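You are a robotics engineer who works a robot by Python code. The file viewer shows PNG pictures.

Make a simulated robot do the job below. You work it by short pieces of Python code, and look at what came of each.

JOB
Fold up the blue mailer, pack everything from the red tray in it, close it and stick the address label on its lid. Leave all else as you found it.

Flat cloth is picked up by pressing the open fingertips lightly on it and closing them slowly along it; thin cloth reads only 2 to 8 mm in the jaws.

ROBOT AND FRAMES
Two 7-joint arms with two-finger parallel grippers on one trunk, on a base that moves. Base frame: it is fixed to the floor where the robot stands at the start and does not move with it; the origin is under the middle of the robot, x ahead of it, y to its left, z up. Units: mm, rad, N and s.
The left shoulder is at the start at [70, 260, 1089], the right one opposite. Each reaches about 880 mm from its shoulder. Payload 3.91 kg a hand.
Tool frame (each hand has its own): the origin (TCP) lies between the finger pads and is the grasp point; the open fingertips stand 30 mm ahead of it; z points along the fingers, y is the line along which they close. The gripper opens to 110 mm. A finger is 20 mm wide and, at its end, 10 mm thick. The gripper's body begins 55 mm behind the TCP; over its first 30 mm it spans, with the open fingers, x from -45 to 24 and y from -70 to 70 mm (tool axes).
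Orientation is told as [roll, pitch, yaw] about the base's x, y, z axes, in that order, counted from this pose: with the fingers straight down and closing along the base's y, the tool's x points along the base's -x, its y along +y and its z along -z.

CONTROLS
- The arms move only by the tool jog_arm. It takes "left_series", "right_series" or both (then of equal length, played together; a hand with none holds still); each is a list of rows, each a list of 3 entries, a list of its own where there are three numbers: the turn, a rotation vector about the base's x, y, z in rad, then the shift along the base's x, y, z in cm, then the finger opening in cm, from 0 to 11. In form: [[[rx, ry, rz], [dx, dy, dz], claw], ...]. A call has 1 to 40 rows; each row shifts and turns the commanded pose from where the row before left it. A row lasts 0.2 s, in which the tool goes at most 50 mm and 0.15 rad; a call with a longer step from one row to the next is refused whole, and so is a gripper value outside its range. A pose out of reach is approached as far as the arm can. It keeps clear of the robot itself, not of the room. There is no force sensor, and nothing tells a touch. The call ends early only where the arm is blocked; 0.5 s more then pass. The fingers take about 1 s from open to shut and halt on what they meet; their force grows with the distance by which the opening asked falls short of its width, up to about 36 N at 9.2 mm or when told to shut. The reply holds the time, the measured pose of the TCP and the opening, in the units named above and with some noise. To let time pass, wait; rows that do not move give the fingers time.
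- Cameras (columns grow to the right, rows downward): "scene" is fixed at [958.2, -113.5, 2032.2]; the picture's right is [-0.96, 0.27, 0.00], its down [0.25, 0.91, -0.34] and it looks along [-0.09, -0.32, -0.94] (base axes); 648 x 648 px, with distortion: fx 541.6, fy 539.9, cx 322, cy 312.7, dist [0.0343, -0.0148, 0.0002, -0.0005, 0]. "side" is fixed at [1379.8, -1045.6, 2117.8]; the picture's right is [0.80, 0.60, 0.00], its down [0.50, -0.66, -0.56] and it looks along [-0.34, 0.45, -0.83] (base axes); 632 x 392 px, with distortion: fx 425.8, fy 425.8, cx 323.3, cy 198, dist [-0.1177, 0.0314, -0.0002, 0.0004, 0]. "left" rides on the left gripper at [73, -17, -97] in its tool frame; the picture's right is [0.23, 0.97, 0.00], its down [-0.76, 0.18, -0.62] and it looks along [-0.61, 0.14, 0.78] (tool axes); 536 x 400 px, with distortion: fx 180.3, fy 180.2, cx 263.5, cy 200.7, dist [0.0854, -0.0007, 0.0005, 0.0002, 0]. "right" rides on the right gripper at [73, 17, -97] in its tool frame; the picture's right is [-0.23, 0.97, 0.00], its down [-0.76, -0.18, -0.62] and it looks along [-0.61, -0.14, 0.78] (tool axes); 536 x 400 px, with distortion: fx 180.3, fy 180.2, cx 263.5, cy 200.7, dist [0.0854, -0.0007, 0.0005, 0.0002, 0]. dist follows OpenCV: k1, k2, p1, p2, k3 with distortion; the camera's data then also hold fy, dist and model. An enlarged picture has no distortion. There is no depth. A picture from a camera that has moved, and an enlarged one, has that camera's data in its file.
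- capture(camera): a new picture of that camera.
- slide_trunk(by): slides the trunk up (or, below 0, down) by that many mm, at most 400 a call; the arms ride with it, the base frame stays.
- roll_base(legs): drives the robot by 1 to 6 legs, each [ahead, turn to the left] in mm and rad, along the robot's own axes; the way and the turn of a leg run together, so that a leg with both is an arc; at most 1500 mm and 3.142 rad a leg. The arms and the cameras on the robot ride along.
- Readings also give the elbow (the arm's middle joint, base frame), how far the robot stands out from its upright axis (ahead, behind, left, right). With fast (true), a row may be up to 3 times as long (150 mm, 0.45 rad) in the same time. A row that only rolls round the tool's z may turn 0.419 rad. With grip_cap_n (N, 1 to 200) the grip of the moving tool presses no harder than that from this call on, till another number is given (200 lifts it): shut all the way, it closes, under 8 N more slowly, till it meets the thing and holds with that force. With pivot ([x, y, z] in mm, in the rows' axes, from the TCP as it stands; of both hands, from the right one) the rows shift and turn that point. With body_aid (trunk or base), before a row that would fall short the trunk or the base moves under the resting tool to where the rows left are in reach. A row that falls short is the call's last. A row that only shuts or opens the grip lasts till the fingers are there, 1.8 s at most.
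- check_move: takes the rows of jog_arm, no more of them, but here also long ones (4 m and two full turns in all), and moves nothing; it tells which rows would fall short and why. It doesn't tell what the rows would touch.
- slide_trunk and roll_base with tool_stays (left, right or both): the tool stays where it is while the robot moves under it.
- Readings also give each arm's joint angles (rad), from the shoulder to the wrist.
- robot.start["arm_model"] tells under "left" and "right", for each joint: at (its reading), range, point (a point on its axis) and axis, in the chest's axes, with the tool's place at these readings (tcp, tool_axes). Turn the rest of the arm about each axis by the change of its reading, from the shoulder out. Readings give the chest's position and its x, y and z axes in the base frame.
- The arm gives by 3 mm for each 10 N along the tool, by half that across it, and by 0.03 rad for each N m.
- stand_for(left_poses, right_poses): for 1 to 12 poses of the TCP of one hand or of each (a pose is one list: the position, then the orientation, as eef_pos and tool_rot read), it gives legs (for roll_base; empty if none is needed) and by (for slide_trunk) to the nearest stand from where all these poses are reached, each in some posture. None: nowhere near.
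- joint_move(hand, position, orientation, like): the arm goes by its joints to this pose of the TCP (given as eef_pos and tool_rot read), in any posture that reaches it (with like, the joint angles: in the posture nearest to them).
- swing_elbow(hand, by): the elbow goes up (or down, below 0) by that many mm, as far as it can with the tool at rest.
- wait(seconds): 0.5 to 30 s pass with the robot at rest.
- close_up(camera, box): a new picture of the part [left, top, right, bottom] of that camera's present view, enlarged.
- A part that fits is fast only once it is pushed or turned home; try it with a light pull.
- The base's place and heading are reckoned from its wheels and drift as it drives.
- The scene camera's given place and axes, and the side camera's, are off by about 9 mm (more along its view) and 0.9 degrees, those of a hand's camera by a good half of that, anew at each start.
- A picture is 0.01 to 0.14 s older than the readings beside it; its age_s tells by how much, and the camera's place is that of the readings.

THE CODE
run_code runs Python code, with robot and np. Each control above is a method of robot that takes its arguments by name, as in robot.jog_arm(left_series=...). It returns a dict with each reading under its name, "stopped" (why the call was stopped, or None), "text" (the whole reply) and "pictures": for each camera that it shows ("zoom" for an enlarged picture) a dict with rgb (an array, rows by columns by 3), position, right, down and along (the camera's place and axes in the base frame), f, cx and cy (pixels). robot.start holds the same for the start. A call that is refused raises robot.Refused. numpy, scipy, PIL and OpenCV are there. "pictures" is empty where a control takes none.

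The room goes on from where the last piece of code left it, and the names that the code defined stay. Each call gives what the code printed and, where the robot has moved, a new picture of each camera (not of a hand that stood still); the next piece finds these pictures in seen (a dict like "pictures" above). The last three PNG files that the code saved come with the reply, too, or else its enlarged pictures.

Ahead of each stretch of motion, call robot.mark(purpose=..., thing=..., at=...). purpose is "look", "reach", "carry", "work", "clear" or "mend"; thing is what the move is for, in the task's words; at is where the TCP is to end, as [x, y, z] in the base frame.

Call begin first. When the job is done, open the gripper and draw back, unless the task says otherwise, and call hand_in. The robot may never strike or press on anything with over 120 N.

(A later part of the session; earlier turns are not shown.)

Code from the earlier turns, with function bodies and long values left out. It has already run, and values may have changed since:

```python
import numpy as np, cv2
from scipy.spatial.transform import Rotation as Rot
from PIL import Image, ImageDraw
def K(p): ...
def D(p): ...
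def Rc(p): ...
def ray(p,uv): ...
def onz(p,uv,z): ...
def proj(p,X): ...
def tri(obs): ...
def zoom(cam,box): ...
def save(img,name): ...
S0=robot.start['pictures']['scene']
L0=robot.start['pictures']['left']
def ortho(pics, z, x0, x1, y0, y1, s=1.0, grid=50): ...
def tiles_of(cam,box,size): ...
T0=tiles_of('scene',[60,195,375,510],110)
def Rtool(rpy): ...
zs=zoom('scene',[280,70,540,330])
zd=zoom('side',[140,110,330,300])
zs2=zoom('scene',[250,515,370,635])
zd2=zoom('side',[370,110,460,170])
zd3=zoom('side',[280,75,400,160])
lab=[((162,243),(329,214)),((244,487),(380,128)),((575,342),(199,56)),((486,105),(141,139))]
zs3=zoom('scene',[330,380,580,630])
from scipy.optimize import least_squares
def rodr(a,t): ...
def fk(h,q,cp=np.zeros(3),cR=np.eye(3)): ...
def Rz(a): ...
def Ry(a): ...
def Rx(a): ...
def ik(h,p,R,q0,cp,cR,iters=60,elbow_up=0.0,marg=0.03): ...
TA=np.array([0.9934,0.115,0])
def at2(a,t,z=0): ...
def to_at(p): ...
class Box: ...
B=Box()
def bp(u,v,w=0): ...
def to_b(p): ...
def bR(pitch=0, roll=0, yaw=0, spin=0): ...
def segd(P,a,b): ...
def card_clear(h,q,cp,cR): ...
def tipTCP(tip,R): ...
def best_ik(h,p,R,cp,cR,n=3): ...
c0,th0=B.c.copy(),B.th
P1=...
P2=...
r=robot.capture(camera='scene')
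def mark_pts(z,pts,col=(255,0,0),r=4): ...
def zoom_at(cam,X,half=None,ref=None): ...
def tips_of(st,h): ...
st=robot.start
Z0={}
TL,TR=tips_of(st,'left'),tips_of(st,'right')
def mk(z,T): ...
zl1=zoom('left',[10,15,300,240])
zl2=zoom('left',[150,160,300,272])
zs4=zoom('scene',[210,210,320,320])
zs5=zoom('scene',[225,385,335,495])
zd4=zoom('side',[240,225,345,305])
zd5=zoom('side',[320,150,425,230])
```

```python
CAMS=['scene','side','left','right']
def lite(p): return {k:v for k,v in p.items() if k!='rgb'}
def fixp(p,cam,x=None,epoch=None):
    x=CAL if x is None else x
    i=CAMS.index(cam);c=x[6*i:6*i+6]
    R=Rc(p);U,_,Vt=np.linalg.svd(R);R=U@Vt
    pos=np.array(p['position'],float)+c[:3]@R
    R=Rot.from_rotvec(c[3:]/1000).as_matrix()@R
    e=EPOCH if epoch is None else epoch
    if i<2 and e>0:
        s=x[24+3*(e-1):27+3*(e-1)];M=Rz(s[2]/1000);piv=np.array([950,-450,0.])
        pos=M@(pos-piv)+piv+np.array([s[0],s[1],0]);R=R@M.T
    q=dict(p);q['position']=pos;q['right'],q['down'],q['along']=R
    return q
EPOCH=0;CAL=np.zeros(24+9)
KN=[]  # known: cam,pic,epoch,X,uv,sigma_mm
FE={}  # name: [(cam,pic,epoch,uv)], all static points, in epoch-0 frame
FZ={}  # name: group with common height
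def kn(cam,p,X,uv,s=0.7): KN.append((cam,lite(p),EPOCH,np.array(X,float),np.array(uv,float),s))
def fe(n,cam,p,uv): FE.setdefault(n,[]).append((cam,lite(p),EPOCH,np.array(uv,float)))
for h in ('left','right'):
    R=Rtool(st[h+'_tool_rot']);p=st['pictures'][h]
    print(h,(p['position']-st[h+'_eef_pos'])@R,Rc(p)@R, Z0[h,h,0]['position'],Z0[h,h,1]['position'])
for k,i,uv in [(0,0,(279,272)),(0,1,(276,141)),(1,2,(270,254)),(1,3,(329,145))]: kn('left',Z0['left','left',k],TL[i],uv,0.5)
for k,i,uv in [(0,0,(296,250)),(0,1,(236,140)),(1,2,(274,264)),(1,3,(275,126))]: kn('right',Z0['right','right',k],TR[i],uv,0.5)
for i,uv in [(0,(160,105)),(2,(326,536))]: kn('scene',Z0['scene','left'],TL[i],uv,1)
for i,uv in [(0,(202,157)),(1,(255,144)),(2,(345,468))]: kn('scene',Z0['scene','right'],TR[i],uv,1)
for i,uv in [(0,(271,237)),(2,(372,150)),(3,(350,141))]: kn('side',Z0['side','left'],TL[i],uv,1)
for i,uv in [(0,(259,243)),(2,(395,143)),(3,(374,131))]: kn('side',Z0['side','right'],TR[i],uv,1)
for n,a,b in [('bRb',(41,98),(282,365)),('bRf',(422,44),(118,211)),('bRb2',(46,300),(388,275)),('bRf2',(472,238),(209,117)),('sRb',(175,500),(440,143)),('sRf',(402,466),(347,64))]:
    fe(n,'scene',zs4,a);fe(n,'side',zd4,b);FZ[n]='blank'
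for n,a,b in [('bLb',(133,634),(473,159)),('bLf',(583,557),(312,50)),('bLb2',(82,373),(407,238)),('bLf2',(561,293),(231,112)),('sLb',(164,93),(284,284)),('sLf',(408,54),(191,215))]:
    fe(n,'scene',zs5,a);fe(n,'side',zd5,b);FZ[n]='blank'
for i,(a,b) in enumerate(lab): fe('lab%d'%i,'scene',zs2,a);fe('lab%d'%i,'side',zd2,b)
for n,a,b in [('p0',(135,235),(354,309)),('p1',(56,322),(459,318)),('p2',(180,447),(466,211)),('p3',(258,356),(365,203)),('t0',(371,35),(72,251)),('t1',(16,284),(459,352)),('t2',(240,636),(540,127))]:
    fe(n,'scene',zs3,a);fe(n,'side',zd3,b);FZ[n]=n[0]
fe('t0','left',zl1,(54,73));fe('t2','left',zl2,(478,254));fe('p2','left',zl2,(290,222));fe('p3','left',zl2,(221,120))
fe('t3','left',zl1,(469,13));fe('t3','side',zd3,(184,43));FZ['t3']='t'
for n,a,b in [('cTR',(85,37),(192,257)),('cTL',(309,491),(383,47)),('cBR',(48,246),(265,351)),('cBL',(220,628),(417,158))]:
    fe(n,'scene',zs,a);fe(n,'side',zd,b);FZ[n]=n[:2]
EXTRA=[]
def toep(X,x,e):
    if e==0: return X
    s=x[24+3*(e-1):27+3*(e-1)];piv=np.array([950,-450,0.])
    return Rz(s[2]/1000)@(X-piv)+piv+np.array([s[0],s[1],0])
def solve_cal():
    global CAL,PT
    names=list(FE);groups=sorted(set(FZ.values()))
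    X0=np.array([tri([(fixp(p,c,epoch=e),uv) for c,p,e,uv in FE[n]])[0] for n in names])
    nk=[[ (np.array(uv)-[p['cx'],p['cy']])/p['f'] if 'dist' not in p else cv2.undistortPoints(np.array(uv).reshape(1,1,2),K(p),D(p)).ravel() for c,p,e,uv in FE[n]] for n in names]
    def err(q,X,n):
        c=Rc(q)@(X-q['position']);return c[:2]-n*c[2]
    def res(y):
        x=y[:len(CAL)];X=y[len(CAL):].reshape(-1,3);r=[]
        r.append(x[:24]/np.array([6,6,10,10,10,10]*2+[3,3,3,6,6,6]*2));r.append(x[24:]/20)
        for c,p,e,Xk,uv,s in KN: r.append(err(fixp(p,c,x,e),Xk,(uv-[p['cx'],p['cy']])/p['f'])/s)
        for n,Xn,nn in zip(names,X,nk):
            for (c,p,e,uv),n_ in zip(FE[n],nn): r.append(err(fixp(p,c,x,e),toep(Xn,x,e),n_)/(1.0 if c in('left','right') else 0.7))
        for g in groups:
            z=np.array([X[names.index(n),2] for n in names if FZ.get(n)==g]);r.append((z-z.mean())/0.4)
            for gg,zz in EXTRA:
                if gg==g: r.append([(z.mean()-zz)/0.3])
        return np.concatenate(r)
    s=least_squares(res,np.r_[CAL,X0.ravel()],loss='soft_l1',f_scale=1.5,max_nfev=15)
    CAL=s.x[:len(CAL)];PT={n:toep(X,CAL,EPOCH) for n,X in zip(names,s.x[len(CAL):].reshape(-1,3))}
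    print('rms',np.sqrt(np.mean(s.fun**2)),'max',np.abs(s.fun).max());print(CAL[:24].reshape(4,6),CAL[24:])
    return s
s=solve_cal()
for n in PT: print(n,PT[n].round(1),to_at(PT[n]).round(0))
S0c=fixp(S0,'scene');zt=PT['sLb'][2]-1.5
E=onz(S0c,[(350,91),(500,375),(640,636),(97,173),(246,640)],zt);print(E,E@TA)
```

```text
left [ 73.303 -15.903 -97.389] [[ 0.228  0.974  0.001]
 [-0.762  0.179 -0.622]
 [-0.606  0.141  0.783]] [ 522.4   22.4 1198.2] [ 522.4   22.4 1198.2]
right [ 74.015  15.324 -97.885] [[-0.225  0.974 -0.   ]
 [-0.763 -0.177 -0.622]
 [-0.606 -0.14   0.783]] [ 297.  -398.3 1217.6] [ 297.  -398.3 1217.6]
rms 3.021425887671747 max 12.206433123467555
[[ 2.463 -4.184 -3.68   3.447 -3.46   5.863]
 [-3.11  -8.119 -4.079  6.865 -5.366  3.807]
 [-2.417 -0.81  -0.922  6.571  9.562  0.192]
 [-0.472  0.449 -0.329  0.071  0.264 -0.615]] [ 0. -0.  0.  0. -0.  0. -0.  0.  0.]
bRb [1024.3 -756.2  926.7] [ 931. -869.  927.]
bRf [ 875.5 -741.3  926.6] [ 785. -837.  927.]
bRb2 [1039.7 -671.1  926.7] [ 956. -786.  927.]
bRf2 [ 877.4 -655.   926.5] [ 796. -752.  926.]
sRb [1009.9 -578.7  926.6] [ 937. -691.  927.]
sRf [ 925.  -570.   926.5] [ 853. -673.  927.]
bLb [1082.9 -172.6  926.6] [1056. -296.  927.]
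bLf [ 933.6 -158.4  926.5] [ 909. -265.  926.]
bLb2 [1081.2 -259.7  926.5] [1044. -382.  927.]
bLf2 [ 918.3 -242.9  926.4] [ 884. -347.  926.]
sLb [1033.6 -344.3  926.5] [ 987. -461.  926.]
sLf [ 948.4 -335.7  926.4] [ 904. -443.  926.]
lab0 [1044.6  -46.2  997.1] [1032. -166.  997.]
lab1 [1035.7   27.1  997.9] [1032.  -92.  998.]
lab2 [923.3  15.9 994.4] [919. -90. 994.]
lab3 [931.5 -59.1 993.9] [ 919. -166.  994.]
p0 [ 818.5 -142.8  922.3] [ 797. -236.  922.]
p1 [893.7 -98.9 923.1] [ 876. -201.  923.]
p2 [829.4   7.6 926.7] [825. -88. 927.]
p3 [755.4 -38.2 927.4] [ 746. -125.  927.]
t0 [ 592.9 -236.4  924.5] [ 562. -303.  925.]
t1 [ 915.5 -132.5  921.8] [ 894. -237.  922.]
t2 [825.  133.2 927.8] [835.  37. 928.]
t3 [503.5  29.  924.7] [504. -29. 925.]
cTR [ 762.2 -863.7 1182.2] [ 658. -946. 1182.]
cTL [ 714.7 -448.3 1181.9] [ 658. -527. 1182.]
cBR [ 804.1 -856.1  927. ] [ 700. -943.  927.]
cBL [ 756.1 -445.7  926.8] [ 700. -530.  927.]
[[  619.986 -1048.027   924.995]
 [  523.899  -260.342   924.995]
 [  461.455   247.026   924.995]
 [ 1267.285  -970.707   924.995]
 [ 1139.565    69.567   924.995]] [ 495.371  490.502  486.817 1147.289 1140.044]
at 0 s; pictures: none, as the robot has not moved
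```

```python
def resid():
    for c,p,e,Xk,uv,s_ in KN:
        q=fixp(p,c,epoch=e);d=(Xk-q['position'])@q['along'];print('kn',c,e,((proj(q,Xk)[0]-uv)*d/q['f']).round(1),end='; ')
    print()
    for n in FE:
        o=[(fixp(p,c,epoch=e),uv) for c,p,e,uv in FE[n]]
        if len(set(e for c,p,e,uv in FE[n]))==1: X,r=tri(o);print(n,X.round(1),r)
resid()
print(tri([(zl1,(54,73)),(zs3,(371,35))]),tri([(zl2,(478,254)),(zs3,(240,636))]),tri([(zl2,(221,120)),(zs3,(258,356))]))
print(lite(zl1),lite(zl2),lite(zd3),lite(zs3))
```

```text
kn left 0 [ 2.3 -0.4]; kn left 0 [ 2.5 -1.4]; kn left 0 [-0.2 -0.2]; kn left 0 [ 0.2 -0.5]; kn right 0 [-0.   0.1]; kn right 0 [ 0.  -0.3]; kn right 0 [-0.1  0.1]; kn right 0 [0.1 0.1]; kn scene 0 [3.6 5.6]; kn scene 0 [1.7 2.1]; kn scene 0 [-0.1 12. ]; kn scene 0 [ 1.2 11.6]; kn scene 0 [-0.9  9. ]; kn side 0 [0.8 4.3]; kn side 0 [-0.6  5.2]; kn side 0 [-2.   3.4]; kn side 0 [2.2 3.6]; kn side 0 [-1.4  4.4]; kn side 0 [-2.3  3.5]; 
bRb [1024.4 -756.   927.6] [0.9, 0.9]
bRf [ 875.1 -741.2  925.6] [1.2, 1.2]
bRb2 [1039.7 -671.   927.1] [0.4, 0.4]
bRf2 [ 876.5 -655.1  923.8] [0.9, 0.9]
sRb [1009.8 -578.6  925.9] [0.2, 0.2]
sRf [ 924.7 -569.9  925.1] [0.3, 0.3]
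bLb [1082.7 -171.7  925. ] [1.2, 1.2]
bLf [ 933.  -156.   921.5] [1.0, 1.0]
bLb2 [1081.  -258.3  923.7] [1.1, 1.1]
bLf2 [ 917.7 -241.2  921.5] [0.6, 0.6]
sLb [1033.4 -343.5  924.3] [0.6, 0.6]
sLf [ 948.  -334.7  922.7] [0.5, 0.5]
lab0 [1044.3  -45.1  995.2] [0.5, 0.5]
lab1 [1035.4   29.9  994.6] [1.5, 1.5]
lab2 [922.7  18.4 991. ] [1.3, 1.3]
lab3 [930.9 -57.2 991.1] [1.3, 1.3]
p0 [ 819.  -143.2  928.6] [0.5, 0.5]
p1 [894.  -99.6 930.2] [0.6, 0.6]
p2 [827.   12.8 914.5] [6.5, 4.5, 3.9]
p3 [752.6 -32.8 916.4] [4.8, 3.3, 2.8]
t0 [ 591.4 -235.3  923.3] [4.4, 2.9, 3.4]
t1 [ 915.5 -133.   934.1] [0.4, 0.4]
t2 [824.2 137.1 918.1] [5.2, 4.0, 3.0]
t3 [503.   29.3 923. ] [1.0, 1.0]
cTR [ 762.4 -863.5 1182.9] [0.4, 0.4]
cTL [ 713.6 -448.2 1179.6] [0.8, 0.8]
cBR [ 803.9 -856.1  926.7] [1.1, 1.1]
cBL [ 755.2 -445.1  923.3] [0.5, 0.5]
(array([ 595.011, -242.626,  903.168]), [0.6, 0.6]) (array([833.997, 141.561, 900.274]), [8.4, 8.4]) (array([762.247, -33.176, 895.129]), [5.0, 5.0])
{'position': array([ 522.4,   22.4, 1198.2]), 'right': array([-0.228,  0.974, -0.   ]), 'down': array([0.761, 0.178, 0.623]), 'along': array([ 0.607,  0.142, -0.782]), 'f': 337.7, 'cx': 443.6, 'cy': 322.4, 'age_s': 0.046} {'position': array([ 522.4,   22.4, 1198.2]), 'right': array([-0.228,  0.974, -0.   ]), 'down': array([0.761, 0.178, 0.623]), 'along': array([ 0.607,  0.142, -0.782]), 'f': 644.6, 'cx': 399.5, 'cy': 144.6, 'age_s': 0.046} {'position': array([ 1379.8, -1045.6,  2117.8]), 'right': array([0.796, 0.605, 0.   ]), 'down': array([ 0.5  , -0.658, -0.563]), 'along': array([-0.34 ,  0.448, -0.827]), 'f': 1914.9, 'cx': 239.7, 'cy': 560.6, 'age_s': 0.023} {'position': array([ 958.2, -113.5, 2032.2]), 'right': array([-0.963,  0.269,  0.   ]), 'down': array([ 0.253,  0.908, -0.335]), 'along': array([-0.09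 , -0.323, -0.942]), 'f': 1413.8, 'cx': -21.0, 'cy': -174.8, 'age_s': 0.045}
at 0 s; pictures: none, as the robot has not moved
```

```python
print(ray(L0,[(24,47),(285,231)]),ray(zl1,[(54,73)]),ray(zl2,[(478,254)]))
print(proj(L0,L0['position']+100*ray(zl1,[(54,73)])))
import inspect
src_ok=True
def solve_cal(loss='linear',nf=30):
    global CAL,PT
    names=list(FE);groups=sorted(set(FZ.values()))
    X0=np.array([tri([(fixp(p,c,epoch=e),uv) for c,p,e,uv in FE[n]])[0] for n in names])
    nk=[[ (np.array(uv)-[p['cx'],p['cy']])/p['f'] for c,p,e,uv in FE[n]] for n in names]
    def err(q,X,n):
        c=Rc(q)@(X-q['position']);return c[:2]-n*c[2]
    def res(y):
        x=y[:len(CAL)];X=y[len(CAL):].reshape(-1,3);r=[];cache={}
        def fx(p,c,e):
            k=(c,e,tuple(p['position']),tuple(p['right']))
            if k not in cache: cache[k]=fixp(p,c,x,e)
            return cache[k]
        r.append(x[:24]/np.array([6,6,12,10,10,10]*2+[3,3,5,6,6,6]*2));r.append(x[24:]/20)
        for c,p,e,Xk,uv,s in KN: r.append(err(fx(p,c,e),Xk,(uv-[p['cx'],p['cy']])/p['f'])/s)
        for n,Xn,nn in zip(names,X,nk):
            for (c,p,e,uv),n_ in zip(FE[n],nn): r.append(err(fx(p,c,e),toep(Xn,x,e),n_)/(1.0 if c in('left','right') else 0.7))
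        for g in groups:
            z=np.array([X[names.index(n),2] for n in names if FZ.get(n)==g]);r.append((z-z.mean())/0.4)
            for gg,zz in EXTRA:
                if gg==g: r.append([(z.mean()-zz)/0.3])
        return np.concatenate(r)
    y=np.r_[CAL,X0.ravel()]
    for it in range(4):
        r0=res(y);J=np.array([(res(y+0.01*np.eye(len(y))[i])-r0)/0.01 for i in range(len(y))]).T
        w=1/np.sqrt(np.maximum(1,np.abs(r0)/2)) if it>0 else np.ones(len(r0))
        y=y-np.linalg.lstsq(J*w[:,None],r0*w,rcond=None)[0]
    r0=res(y)
    CAL=y[:len(CAL)];PT={n:toep(X,CAL,EPOCH) for n,X in zip(names,y[len(CAL):].reshape(-1,3))}
    print('rms',np.sqrt(np.mean(r0**2)),'max',np.abs(r0).max());print(CAL[:24].reshape(4,6),CAL[24:])
solve_cal();resid()
S0c=fixp(S0,'scene');zt=PT['sLb'][2]-1.5
E=onz(S0c,[(350,91),(500,375),(640,636),(97,173),(246,640)],zt);print(E,E@TA)
```

```text
[[ 0.181 -0.655 -0.733]
 [ 0.693  0.281 -0.664]] [[ 0.181 -0.656 -0.732]] [[ 0.693  0.284 -0.662]]
[[22.975 46.92 ]]
rms 0.6009880541034502 max 2.825512832841298
[[ 8.416  6.098  9.794  4.073 -4.421 10.081]
 [ 1.898  5.019  2.782  0.794 -1.486  2.364]
 [-0.859 -1.527  1.068  5.44  13.03  -9.42 ]
 [-0.406  0.397 -0.343  0.362  0.801 -1.786]] [ 0. -0. -0.  0. -0.  0. -0.  0. -0.]
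kn left 0 [0.4 0.8]; kn left 0 [ 0.3 -0.5]; kn left 0 [-0.5  0.2]; kn left 0 [-0.2 -0.4]; kn right 0 [-0.   0.2]; kn right 0 [ 0.  -0.2]; kn right 0 [-0.1  0.1]; kn right 0 [0.1 0. ]; kn scene 0 [0.6 0.8]; kn scene 0 [-1.  -0.9]; kn scene 0 [-0.6  1. ]; kn scene 0 [0.9 0.6]; kn scene 0 [-1.3 -0.6]; kn side 0 [ 1.4 -0.4]; kn side 0 [0.2 0.6]; kn side 0 [-1.3 -1.1]; kn side 0 [ 1.4 -0.8]; kn side 0 [-1.9  0.1]; kn side 0 [-2.8 -0.7]; 
bRb [1020.2 -752.3  903. ] [0.4, 0.4]
bRf [ 869.6 -737.5  902.6] [0.4, 0.4]
bRb2 [1035.5 -666.4  902.9] [0.2, 0.2]
bRf2 [ 870.9 -650.6  901.3] [0.3, 0.3]
sRb [1005.  -573.1  902.6] [0.1, 0.1]
sRf [ 919.3 -564.5  902.8] [0.0, 0.0]
bLb [1077.7 -163.1  903.7] [0.2, 0.2]
bLf [ 927.1 -147.9  902.2] [0.3, 0.3]
bLb2 [1076.2 -250.2  901.8] [0.3, 0.3]
bLf2 [ 911.9 -233.6  901.7] [0.1, 0.1]
sLb [1028.4 -336.2  902.4] [0.1, 0.1]
sLf [ 942.4 -327.5  901.8] [0.2, 0.2]
lab0 [1039.2  -36.   975.7] [0.9, 0.9]
lab1 [1030.    39.1  975.6] [0.1, 0.1]
lab2 [916.9  26.9 973.7] [0.0, 0.0]
lab3 [925.2 -48.9 973.1] [0.2, 0.2]
p0 [ 812.7 -135.6  911.1] [0.0, 0.0]
p1 [887.9 -91.5 912. ] [0.2, 0.2]
p2 [824.5  14.6 910.6] [1.1, 0.8, 0.7]
p3 [750.4 -30.6 912.1] [0.6, 0.5, 0.2]
t0 [ 588.8 -232.1  917.3] [0.2, 0.8, 0.6]
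t1 [ 909.5 -124.9  915.3] [0.3, 0.3]
t2 [822.  137.8 915.5] [0.2, 0.3, 0.5]
t3 [501.5  31.4 916.5] [0.4, 0.4]
cTR [ 756.8 -861.5 1161.5] [0.8, 0.8]
cTL [ 707.8 -442.3 1161.9] [0.3, 0.3]
cBR [ 798.  -853.6  903.6] [0.2, 0.2]
cBL [ 748.6 -439.2  903.7] [1.0, 1.0]
[[  614.507 -1047.582   900.907]
 [  514.418  -255.106   900.907]
 [  449.28    256.229   900.907]
 [ 1265.524  -966.407   900.907]
 [ 1133.52     79.493   900.907]] [ 489.979  481.686  475.781 1146.035 1135.181]
at 0 s; pictures: none, as the robot has not moved
```

```python
ZT=901.
ta=np.radians(7.2);TA=np.array([np.cos(ta),np.sin(ta),0]);TT=np.array([-np.sin(ta),np.cos(ta),0])
for n in ('cTR','cTL','cBR','cBL','t0','t1','t2','t3','lab0','lab2'): print(n,to_at(PT[n]).round(0))
print(E@TA)
c=(PT['sRb']+PT['sRf']+PT['sLb']+PT['sLf'])/4
d=(PT['bLb']+PT['bLf']-PT['bRb']-PT['bRf'])
B.c=np.array([c[0],c[1],ZT]);B.th=np.arctan2(d[1],d[0])-np.pi/2
print(B.c,np.degrees(B.th),to_at(B.c))
for n in PT:
    if FZ.get(n)=='blank': print(n,to_b(PT[n]).round(1))
def orthob(pics,w,u0,u1,v0,v1,s=2.0,grid=20,lab=True):
    W=int((v1-v0)*s);H=int((u1-u0)*s)
    jj,ii=np.meshgrid(np.arange(W),np.arange(H))
    X=np.stack([u1-ii/s,v1-jj/s,np.full(ii.shape,w,float)],-1).reshape(-1,3)@Rz(B.th).T+B.c
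    acc=np.zeros((H,W,3));wt=np.zeros((H,W,1))
    for p in pics:
        uv=proj(p,X).reshape(H,W,2).astype(np.float32)
        im=cv2.remap(p['rgb'],uv[...,0],uv[...,1],cv2.INTER_CUBIC)
        h_,w_=p['rgb'].shape[:2]
        m=((uv[...,0]>2)&(uv[...,0]<w_-3)&(uv[...,1]>2)&(uv[...,1]<h_-3))[...,None]
        acc+=im*m;wt+=m
    out=(acc/np.maximum(wt,1)).astype(np.uint8)
    if grid:
        im=Image.fromarray(out);d=ImageDraw.Draw(im,'RGBA')
        for x in range(int(np.ceil(u0/grid))*grid,int(u1)+1,grid):
            d.line([(0,(u1-x)*s),(W,(u1-x)*s)],fill=(255,255,255,45));d.text((2,(u1-x)*s),str(x),fill=(255,0,0,255))
        for y in range(int(np.ceil(v0/grid))*grid,int(v1)+1,grid):
            d.line([((v1-y)*s,0),((v1-y)*s,H)],fill=(255,255,255,45));d.text(((v1-y)*s+2,2),str(y),fill=(255,0,0,255))
        out=np.array(im)
    return out
T0c=[fixp(t,'scene') for t in T0]
save(orthob(T0c,1.5,-180,420,-320,320,2.0),'a.png')
save(orthob(T0c,1.5,-10,180,100,310,6.0,10),'b.png')
```

```text
cTR [ 643. -950. 1162.]
cTL [ 647. -528. 1162.]
cBR [ 685. -947.  904.]
cBL [ 688. -530.  904.]
t0 [ 555. -304.  916.]
t1 [ 887. -238.  916.]
t2 [833.  34. 916.]
t3 [501. -32. 916.]
lab0 [1026. -166.  976.]
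lab2 [913. -88. 974.]
[ 478.365  478.389  477.851 1134.422 1134.545]
[ 973.787 -450.353  901.   ] -5.5763542309866585 [ 909.664 -568.85   901.   ]
bRb [  75.5 -296.1    1.5]
bRf [ -75.8 -295.9    1.4]
bRb2 [  82.3 -209.1    1.5]
bRf2 [ -82.8 -209.2    1.3]
sRb [  43.  -119.2    1.4]
sRf [ -43.2 -118.9    1.4]
bLb [ 75.4 296.3   1.5]
bLf [-75.8 296.5   1.4]
bLb2 [ 82.6 209.    1.4]
bLf2 [-82.6 209.6   1.4]
sLb [ 43.3 118.9   1.4]
sLf [-43.1 119.2   1.4]
at 0 s; pictures: a.png, b.png
```

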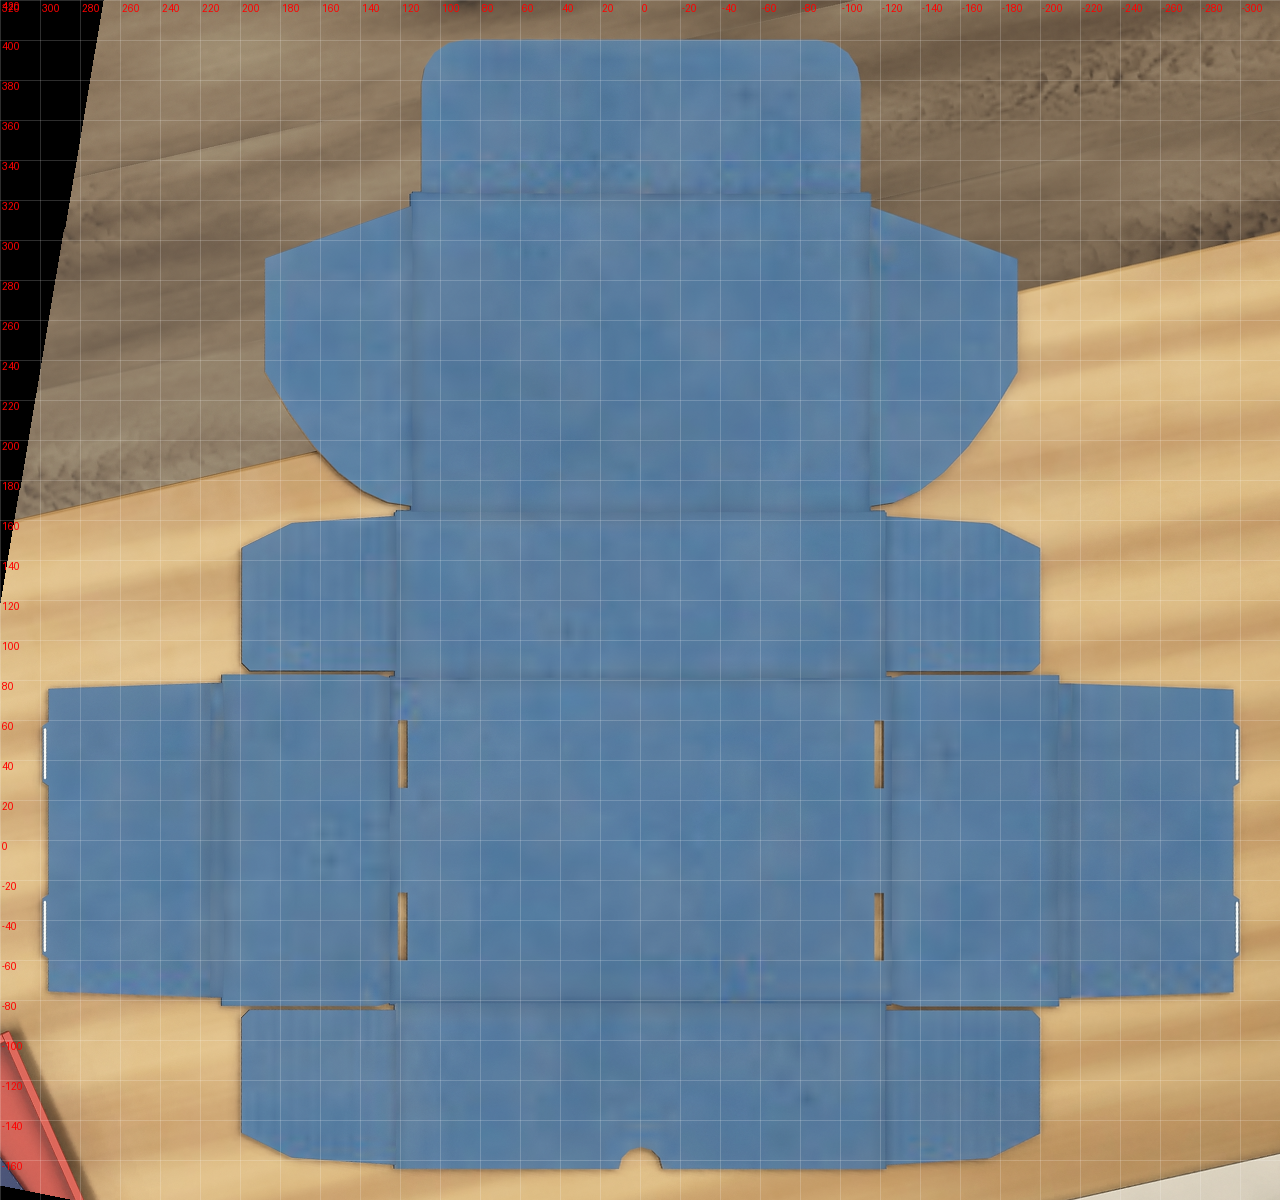

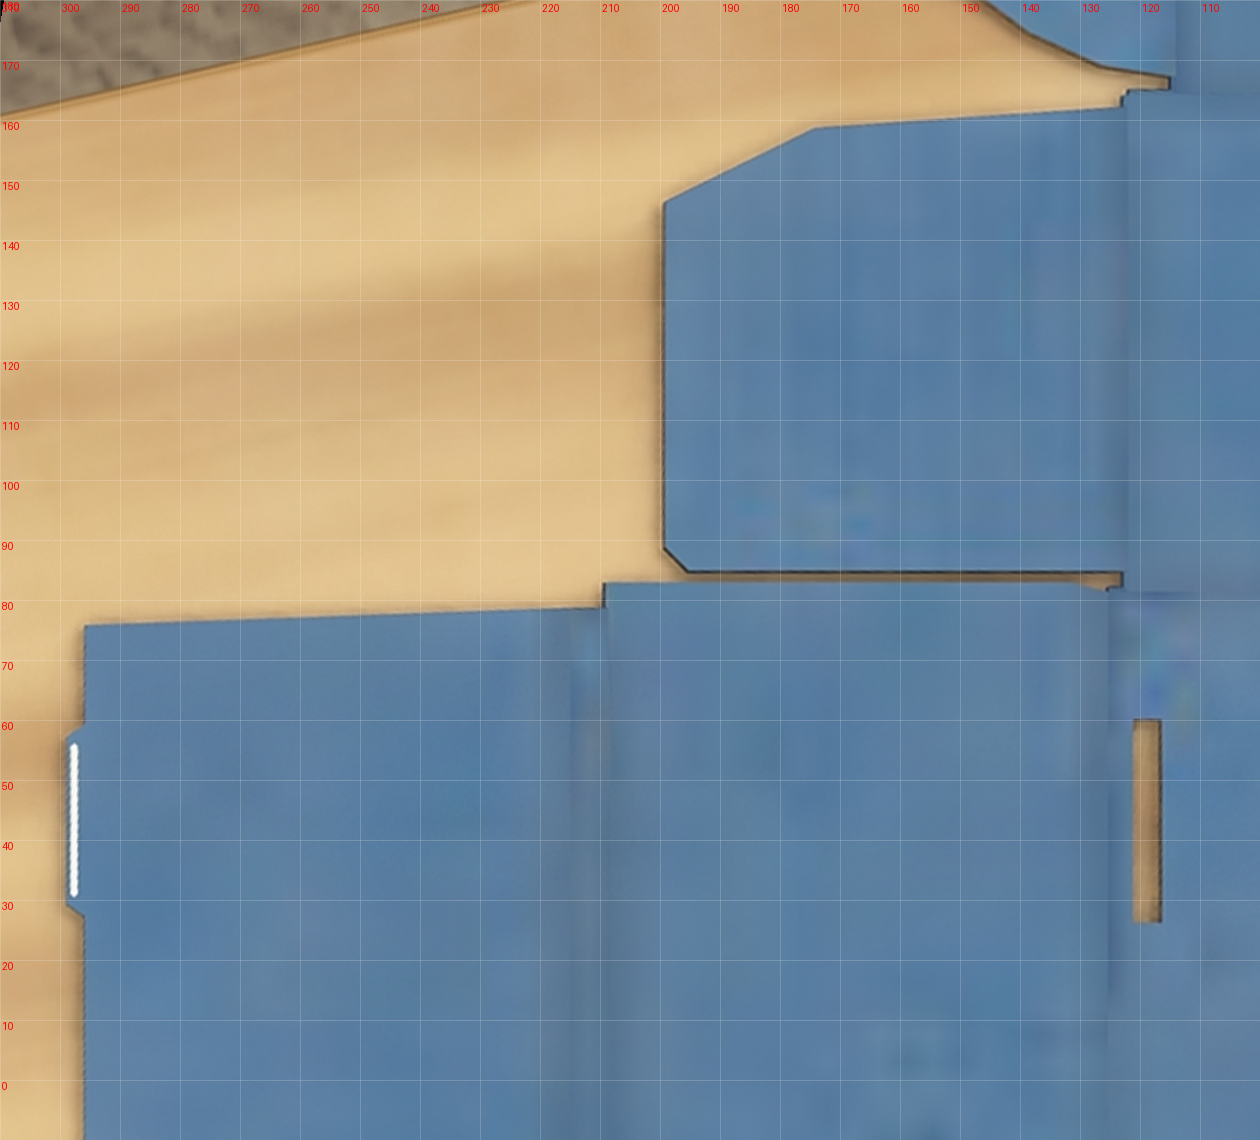

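```python
cardpts=np.array([at2(505+140*s,t,901+261*s) for s in np.linspace(0,1,16) for t in np.linspace(-950,-528,22)])
ST=dict(robot.start)
def upd(r):
    for k,v in r.items():
        if k not in('pictures','text'): ST[k]=v
    return r
robot.mark(purpose='reach',thing='blue mailer',at=[float(x) for x in bp(-150,50,30).round(0)])
r=upd(robot.slide_trunk(by=180));print(r['text'])
g=np.radians(86.3)
r=upd(robot.roll_base(legs=[[0,float(-g+np.radians(7.37))],[414,0],[float(154*g),float(g)]]));print(r['text'])
print(to_at(list(ST['robot x, y, heading'][:2])+[0]))
```

```text
time: 2.8
left_eef_pos: [595.7, 38.0, 1280.5]
left_tool_rot: [0.001, -0.001, 0.0]
left_opening: 109.6
left_joint angles: [2.272, -0.29, -2.417, 0.777, -1.449, 1.19, 2.391]
left_elbow: [356.0, 130.5, 1480.7]
right_eef_pos: [371.7, -415.1, 1300.2]
right_tool_rot: [0.001, 0.0, -0.001]
right_opening: 110.0
right_joint angles: [-0.063, 2.494, 0.326, 2.053, -1.168, 0.876, 2.436]
right_elbow: [116.9, -477.3, 1576.0]
trunk travel left (down, up): [-779.0, 161.0]
robot x, y, heading: [4.6, -1.1, -0.003]
stands out: [650.0, 284.0, 330.0, 562.0]
chest position: [0.3, -0.7, 1268.1]
chest axes: [[1.0, 0.0, -0.0005], [0.0, 1.0, 0.0004], [0.0005, -0.0004, 1.0]]
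time: 14.0
left_eef_pos: [839.8, -435.4, 1280.0]
left_tool_rot: [0.0, 0.0, 0.088]
left_opening: 109.6
left_joint angles: [2.37, -0.225, -2.475, 1.025, -1.016, 1.204, 2.794]
left_elbow: [576.3, -343.1, 1511.2]
right_eef_pos: [655.0, -906.5, 1300.5]
right_tool_rot: [0.002, -0.002, 0.085]
right_opening: 110.0
right_joint angles: [-0.065, 2.494, 0.328, 2.053, -1.166, 0.876, 2.44]
right_elbow: [409.8, -994.6, 1574.0]
trunk travel left (down, up): [-779.0, 161.0]
robot x, y, heading: [250.7, -524.5, 0.087]
stands out: [645.0, 284.0, 328.0, 561.0]
chest position: [249.5, -526.3, 1269.4]
chest axes: [[0.9962, 0.0865, -0.0005], [-0.0865, 0.9962, -0.0002], [0.0005, 0.0002, 1.0]]
cut short: leg 3
[ 182.986 -551.785    0.   ]
at 14 s; pictures: scene, right, left, side
```

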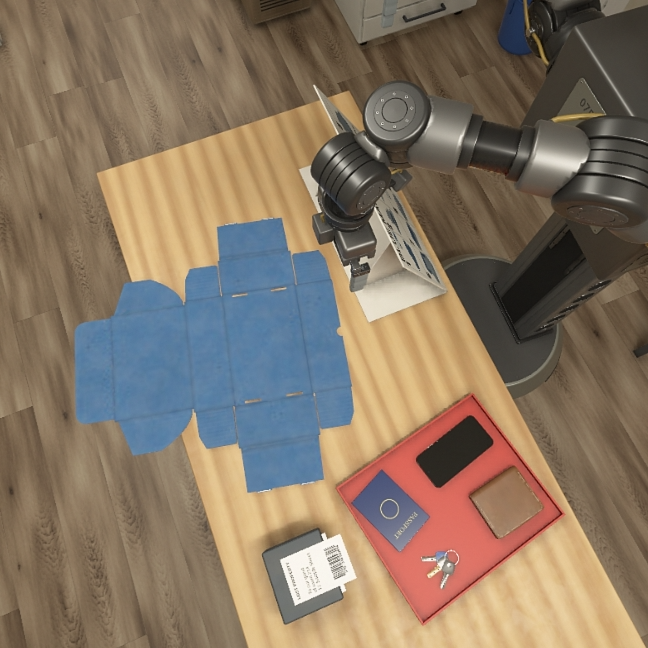

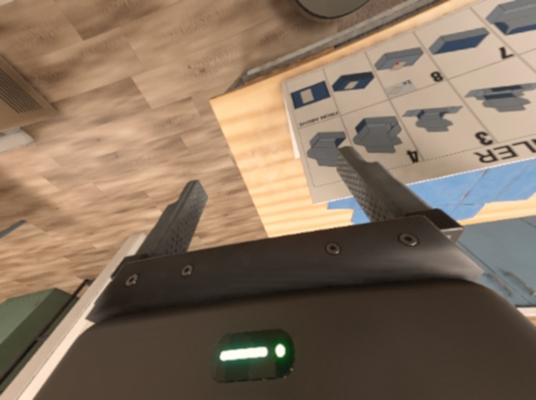

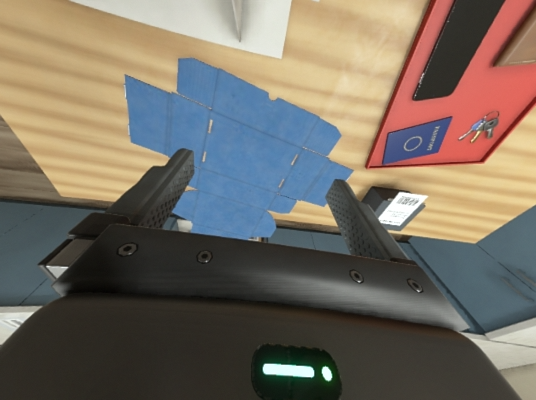

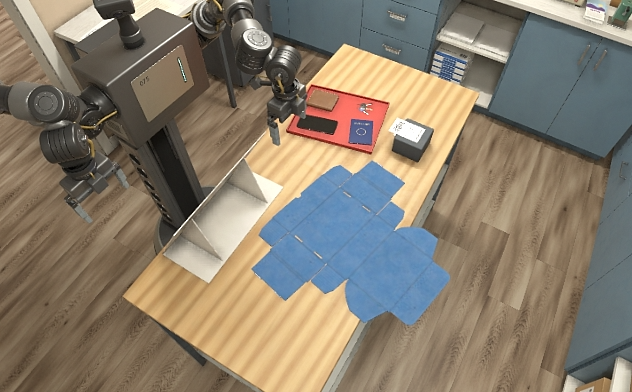

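```python
print(r['stopped'])
EPOCH=1
def cap(cam): return robot.capture(camera=cam)['pictures'][cam]
def zf(cam,X,half=None):
    p=fixp(cap(cam),cam);z=zoom_at(cam,X,half,p);return z
TL1,TR1=tips_of(ST,'left'),tips_of(ST,'right')
Z1={('scene','left'):zf('scene',TL1,70),('side','left'):zf('side',TL1),('side','right'):zf('side',TR1)}
def mkc(z,cam,T): return mark_pts(z,proj(fixp(z,cam),T))
im=np.vstack([mkc(Z1['side','left'],'side',TL1),mkc(Z1['side','right'],'side',TR1)])
a=np.zeros((778,648+632,3),np.uint8);a[:648,:648]=mkc(Z1['scene','left'],'scene',TL1);a[:,648:]=im
save(a,'a.png')
BP=np.array([PT[n] for n in PT if FZ.get(n)=='blank'])
zl3=zoom('left',[115,55,255,160]);zl4=zoom('left',[250,110,370,200]);zl5=zoom('left',[350,90,490,240]);zr1=zoom('right',[200,20,536,250])
allP=np.array(list(PT.values()))
save(np.vstack([np.hstack([mkc(zl3,'left',allP),mkc(zl4,'left',allP)]),np.hstack([mkc(zl5,'left',allP),mkc(zr1,'right',allP)])]),'b.png')
save(zoom('right',[275,0,536,195])['rgb'][::-1,::-1],'c.png')
```

```text
None
at 14 s; pictures: a.png, b.png, c.png
```

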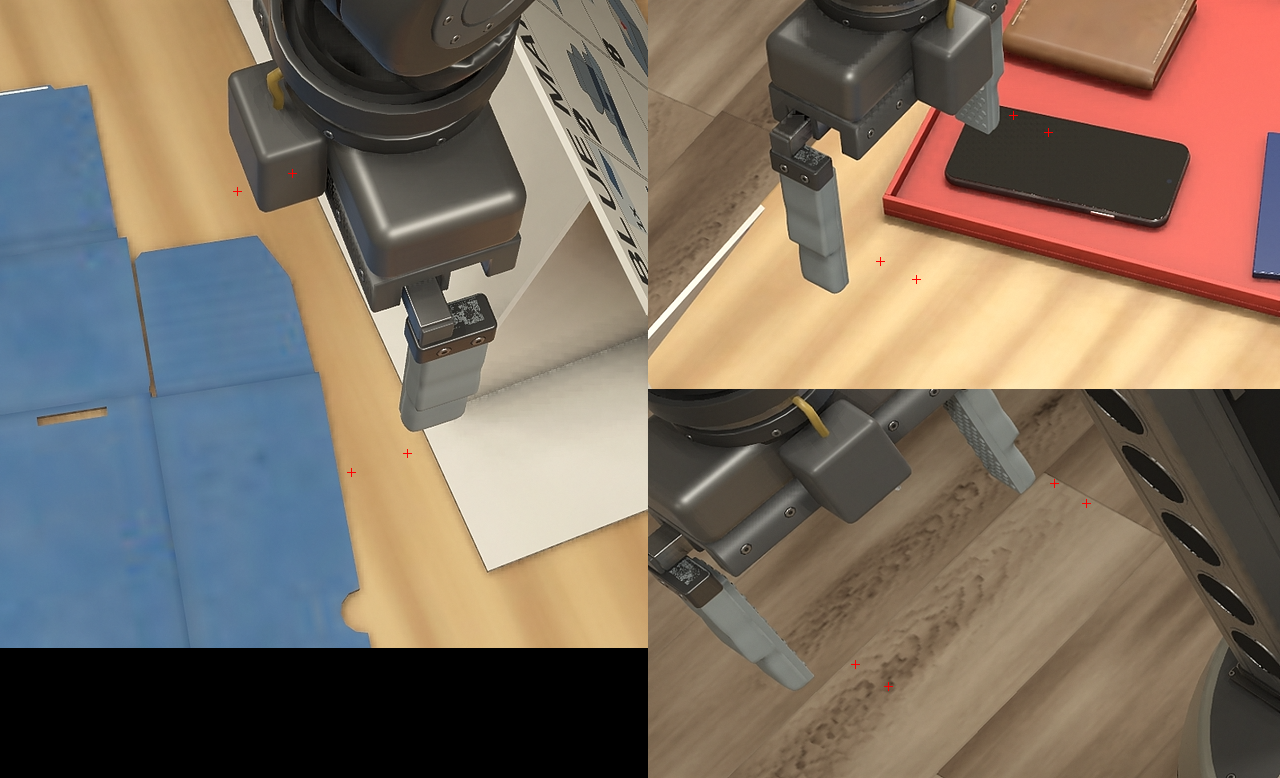

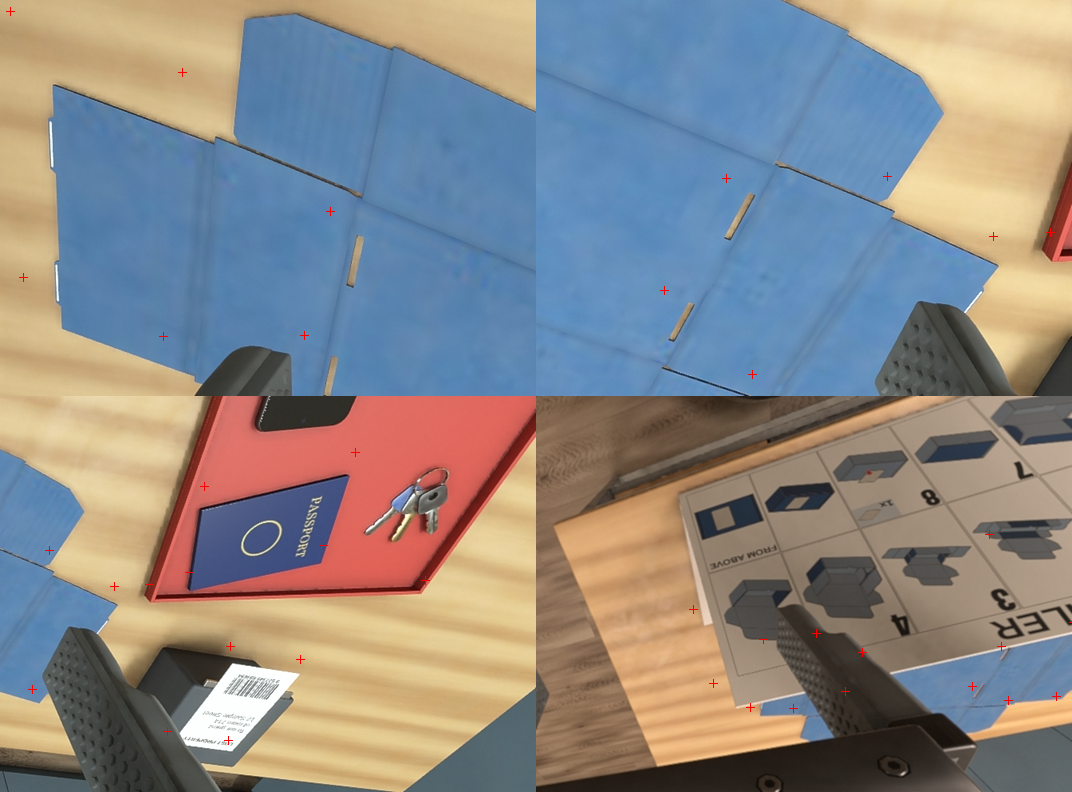

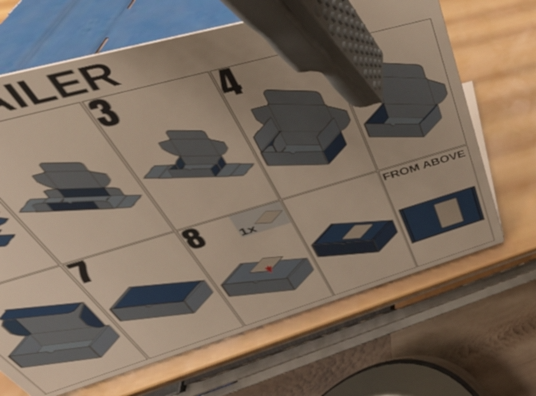

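```python
for n,uv in [('bRf',(54,86)),('bRb',(62,328)),('bRf2',(216,137)),('sRf',(355,261))]: fe(n,'left',zl3,uv)
for n,uv in [('bLf',(462,265)),('bLf2',(358,211)),('sLf',(204,216)),('sLb',(146,322))]: fe(n,'left',zl4,uv)
for n,uv in [('p0',(199,113)),('p3',(349,80)),('p2',(321,167)),('lab3',(231,268)),('lab2',(299,277)),('lab1',(234,356)),('t1',(146,204)),('t2',(423,198))]: fe(n,'left',zl5,uv)
fe('cTR','right',zr1,(202,311))
for i,uv in [(0,(199,288)),(2,(343,134)),(3,(308,117))]: kn('side',Z1['side','left'],TL1[i],uv,1.2)
for i,uv in [(0,(167,290)),(2,(373,104)),(3,(342,85))]: kn('side',Z1['side','right'],TR1[i],uv,1.2)
def solve_cal(nit=5):
    global CAL,PT
    names=list(FE);groups=sorted(set(FZ.values()))
    X0=np.array([tri([(fixp(p,c,epoch=e),uv) for c,p,e,uv in FE[n] if e==FE[n][0][2]])[0] for n in names])
    nk=[[ (np.array(uv)-[p['cx'],p['cy']])/p['f'] for c,p,e,uv in FE[n]] for n in names]
    def err(q,X,n):
        c=Rc(q)@(X-q['position']);return c[:2]-n*c[2]
    def res(y):
        x=y[:len(CAL)];X=y[len(CAL):].reshape(-1,3);r=[];cache={}
        def fx(p,c,e):
            k=(c,e,tuple(p['position']),tuple(p['right']))
            if k not in cache: cache[k]=fixp(p,c,x,e)
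            return cache[k]
        r.append(x[:24]/np.array([6,6,12,10,10,10]*2+[3,3,5,6,6,6]*2));r.append(x[24:]/30)
        for c,p,e,Xk,uv,s in KN: r.append(err(fx(p,c,e),Xk,(uv-[p['cx'],p['cy']])/p['f'])/s)
        for n,Xn,nn in zip(names,X,nk):
            for (c,p,e,uv),n_ in zip(FE[n],nn): r.append(err(fx(p,c,e),toep(Xn,x,e),n_)/(1.0 if c in('left','right') else 0.7))
        for g in groups:
            z=np.array([X[names.index(n),2] for n in names if FZ.get(n)==g]);r.append((z-z.mean())/0.4)
            for gg,zz in EXTRA:
                if gg==g: r.append([(z.mean()-zz)/0.3])
        return np.concatenate(r)
    y=np.r_[CAL,X0.ravel()]
    for it in range(nit):
        r0=res(y);J=np.array([(res(y+0.01*np.eye(len(y))[i])-r0)/0.01 for i in range(len(y))]).T
        w=1/np.sqrt(np.maximum(1,np.abs(r0)/2)) if it>1 else np.ones(len(r0))
        y=y-np.linalg.lstsq(J*w[:,None],r0*w,rcond=None)[0]
    r0=res(y)
    CAL=y[:len(CAL)];PT={n:toep(X,CAL,EPOCH) for n,X in zip(names,y[len(CAL):].reshape(-1,3))}
    print('rms',np.sqrt(np.mean(r0**2)),'max',np.abs(r0).max());print(CAL[:24].reshape(4,6),CAL[24:])
solve_cal()
def set_from_PT():
    global TA,TT,ZT,cardpts,E
    c=(PT['sRb']+PT['sRf']+PT['sLb']+PT['sLf'])/4
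    d=(PT['bLb']+PT['bLf']-PT['bRb']-PT['bRf'])
    ZT=c[2]-1.5;B.c=np.array([c[0],c[1],ZT]);B.th=np.arctan2(d[1],d[0])-np.pi/2
    E=onz(fixp(S0,'scene'),[(350,91),(500,375),(640,636),(97,173),(246,640)],ZT)
    d=E[2]-E[0];ta=np.arctan2(d[1],d[0])-np.pi/2
    TA=np.array([np.cos(ta),np.sin(ta),0]);TT=np.array([-np.sin(ta),np.cos(ta),0])
    a,b=to_at(PT['cTR']),to_at(PT['cTL'])
    cardpts=np.array([at2(a[0]-140+140*s,t,ZT+(a[2]-ZT)*s) for s in np.linspace(0,1,16) for t in np.linspace(a[1],b[1],22)])
    print('ZT',ZT,'table ang',np.degrees(ta),'edges',E@TA,'box',B.c,np.degrees(B.th),to_at(B.c))
    for n in ('cTR','cTL','cBR','cBL','t0','t1','t2','t3','lab0','lab2'): print(n,to_at(PT[n]).round(0))
set_from_PT()
print('robot',to_at(ST['chest position']))
```

```text
rms 0.8324222074747436 max 5.439247019715879
[[  6.188   5.56   10.994   5.081  -6.784  11.011]
 [  4.957   1.376   2.86    3.048   0.582   2.202]
 [ -1.501  -0.808   0.441   1.451   9.095 -14.164]
 [  1.09    0.369  -0.043   0.019  10.451  -1.424]] [21.928 19.173 16.057  0.    -0.    -0.     0.    -0.     0.   ]
ZT 900.0828332603421 table ang 8.191415464168328 edges [ 492.161  492.498  492.161 1147.44  1149.149] box [ 995.153 -430.012  900.083] -4.648984044670655 [ 923.731 -567.415  900.083]
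cTR [ 658. -946. 1163.]
cTL [ 662. -526. 1163.]
cBR [ 698. -945.  903.]
cBL [ 702. -528.  903.]
t0 [ 569. -303.  915.]
t1 [ 901. -238.  915.]
t2 [847.  35. 915.]
t3 [516. -30. 915.]
lab0 [1041. -165.  975.]
lab2 [928. -87. 973.]
robot [ 171.967 -556.479 1269.4  ]
at 14 s; pictures: none, as the robot has not moved
```

```python
def chest(): return np.array(ST['chest position'],float),np.array(ST['chest axes'],float).T
cp,cR=chest()
for h in ('left','right'):
    p,R,P,A=fk(h,ST[h+'_joint angles'],cp,cR);print(p-ST[h+'_eef_pos'],P[3]-ST[h+'_elbow'])
c0,th0=B.c.copy(),B.th
P1=[('front lift','left',(-150,60,0),dict(spin=-90)),('front lift','left',(-150,60,0),dict(spin=90)),('front over','left',(-40,60,55),dict(spin=-90)),('hold R','right',(10,-70,0),dict(pitch=20,spin=180)),('hold R','right',(-10,-70,0),dict(pitch=10,spin=180))]
for da,hd,cz in [(0,0,1269),(25,3,1269),(25,3,1230)]:
    cp2=cp+TA*da;cp2[2]=cz;cR2=Rz(np.radians(hd))@cR; print('stand',da,hd,cz)
    for PP,(c,th) in ((P1,(c0,th0)),(P2,(at2(835,-590,ZT),np.radians(8.2)))):
      B.c,B.th=c,th
      for n,h,tp,o in PP:
        R=bR(**o);p=tipTCP(bp(*tp),R)
        sc,q,e,er,c=best_ik(h,p,R,cp2,cR2,3)
        print('  %-10s err %.0f %.2f clear %.0f'%(n,e,er,c),q.round(2))
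B.c,B.th=c0,th0
```

```text
[-1.671 -0.285  0.505] [-0.08   3.118  2.477]
[-0.439  0.713 -0.242] [-0.021  0.34   0.902]
stand 0 0 1269
  front lift err 0 0.00 clear 52 [ 1.81 -0.03 -2.54  1.27 -0.67  0.49  1.24]
  front lift err 0 0.00 clear 52 [ 1.81 -0.03 -2.54  1.27 -0.67  0.49 -1.9 ]
  front over err 0 0.00 clear 79 [ 1.4  -0.18 -0.09  0.07 -0.57 -1.45 -0.98]
  hold R     err 0 0.00 clear -28 [ 1.35 -0.28 -0.79  0.07 -0.8  -0.87 -1.66]
  hold R     err 0 0.00 clear -35 [ 1.32 -0.28 -0.35  0.07 -0.52 -1.19 -2.09]
  hold R     err 0 0.00 clear 20 [ 1.76 -0.14 -2.54  1.08 -0.66  0.41 -0.21]
  hold L     err 0 0.00 clear 36 [ 1.73 -0.09 -2.4   1.1  -0.8   0.33 -0.19]
  Lbear      err 0 0.00 clear 120 [ 1.58  0.1  -2.18  0.83 -0.83  0.05 -0.63]
  Rbear      err 0 0.00 clear 4 [ 1.61 -0.02 -2.54  0.73 -0.57  0.32 -0.49]
  Ltip       err 0 0.00 clear 187 [ 1.77  0.26 -2.54  1.15 -0.76  0.52 -0.5 ]
  Rtip       err 0 0.00 clear 28 [ 1.7   0.18 -2.54  0.91 -0.81  0.64 -0.7 ]
  Lroll      err 0 0.00 clear 65 [ 1.64 -0.07 -2.25  0.8  -1.09  0.51 -0.54]
  Rroll      err 0 0.00 clear 28 [ 1.7  -0.15 -2.54  0.82 -0.81  0.71 -0.43]
  Rrollhi    err 0 0.00 clear 122 [ 1.94 -0.22 -2.54  0.84 -0.9   0.94 -0.41]
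stand 25 3 1269
  front lift err 0 0.00 clear 55 [ 1.83 -0.08 -2.54  1.33 -0.64  0.46  1.29]
  front lift err 0 0.00 clear 55 [ 1.84 -0.08 -2.54  1.33 -0.64  0.46 -1.86]
  front over err 0 0.00 clear 89 [ 1.41 -0.22 -0.14  0.07 -0.79 -1.43 -0.77]
  hold R     err 0 0.00 clear 29 [ 1.68 -0.19 -2.54  0.89 -0.74  0.3  -0.03]
  hold R     err 0 0.00 clear 28 [ 1.65 -0.21 -2.54  0.76 -0.8   0.54 -0.12]
  hold R     err 0 0.00 clear 38 [ 1.82 -0.04 -2.54  1.32 -0.63  0.28 -0.11]
  hold L     err 0 0.00 clear 38 [ 1.79 -0.17 -2.51  1.19 -0.68  0.35 -0.06]
  Lbear      err 0 0.00 clear 117 [ 1.69 -0.01 -2.54  1.   -0.59  0.17 -0.31]
  Rbear      err 0 0.00 clear 40 [ 1.71  0.12 -2.54  1.06 -0.55  0.14 -0.39]
  Ltip       err 0 0.00 clear 190 [ 1.79  0.22 -2.54  1.23 -0.74  0.48 -0.45]
  Rtip       err 0 0.00 clear 51 [ 1.79  0.33 -2.54  1.19 -0.77  0.49 -0.6 ]
  Lroll      err 0 0.00 clear 71 [ 1.72 -0.12 -2.39  0.98 -0.89  0.56 -0.33]
  Rroll      err 0 0.00 clear 57 [ 1.8  -0.02 -2.54  1.15 -0.71  0.56 -0.26]
  Rrollhi    err 0 0.00 clear 122 [ 2.06 -0.09 -2.54  1.19 -0.73  0.8  -0.19]
stand 25 3 1230
  front lift err 0 0.00 clear 52 [ 1.92 -0.08 -2.54  1.38 -0.63  0.51  1.31]
  front lift err 0 0.00 clear 52 [ 1.92 -0.08 -2.54  1.38 -0.63  0.51 -1.83]
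  front over err 0 0.00 clear 87 [ 1.46 -0.22 -0.07  0.07 -0.87 -1.51 -0.7 ]
  hold R     err 0 0.00 clear 24 [ 1.77 -0.18 -2.54  0.97 -0.75  0.33 -0.  ]
  hold R     err 0 0.00 clear 24 [ 1.75 -0.19 -2.54  0.84 -0.79  0.57 -0.08]
  hold R     err 0 0.00 clear 33 [ 1.91 -0.04 -2.54  1.37 -0.63  0.33 -0.09]
  hold L     err 0 0.00 clear 33 [ 1.89 -0.18 -2.54  1.25 -0.63  0.4  -0.  ]
  Lbear      err 0 0.00 clear 115 [ 1.78 -0.   -2.54  1.06 -0.6   0.2  -0.28]
  Rbear      err 0 0.00 clear 34 [ 1.79  0.13 -2.54  1.12 -0.57  0.17 -0.38]
  Ltip       err 0 0.00 clear 188 [ 1.88  0.23 -2.54  1.27 -0.76  0.52 -0.45]
  Rtip       err 0 0.00 clear 44 [ 1.87  0.33 -2.54  1.24 -0.8   0.52 -0.6 ]
  Lroll      err 0 0.00 clear 66 [ 1.84 -0.13 -2.48  1.07 -0.79  0.65 -0.22]
  Rroll      err 0 0.00 clear 51 [ 1.88 -0.01 -2.54  1.2  -0.72  0.6  -0.25]
  Rrollhi    err 0 0.00 clear 122 [ 2.12 -0.1  -2.54  1.17 -0.76  0.87 -0.21]
at 14 s; pictures: none, as the robot has not moved
```

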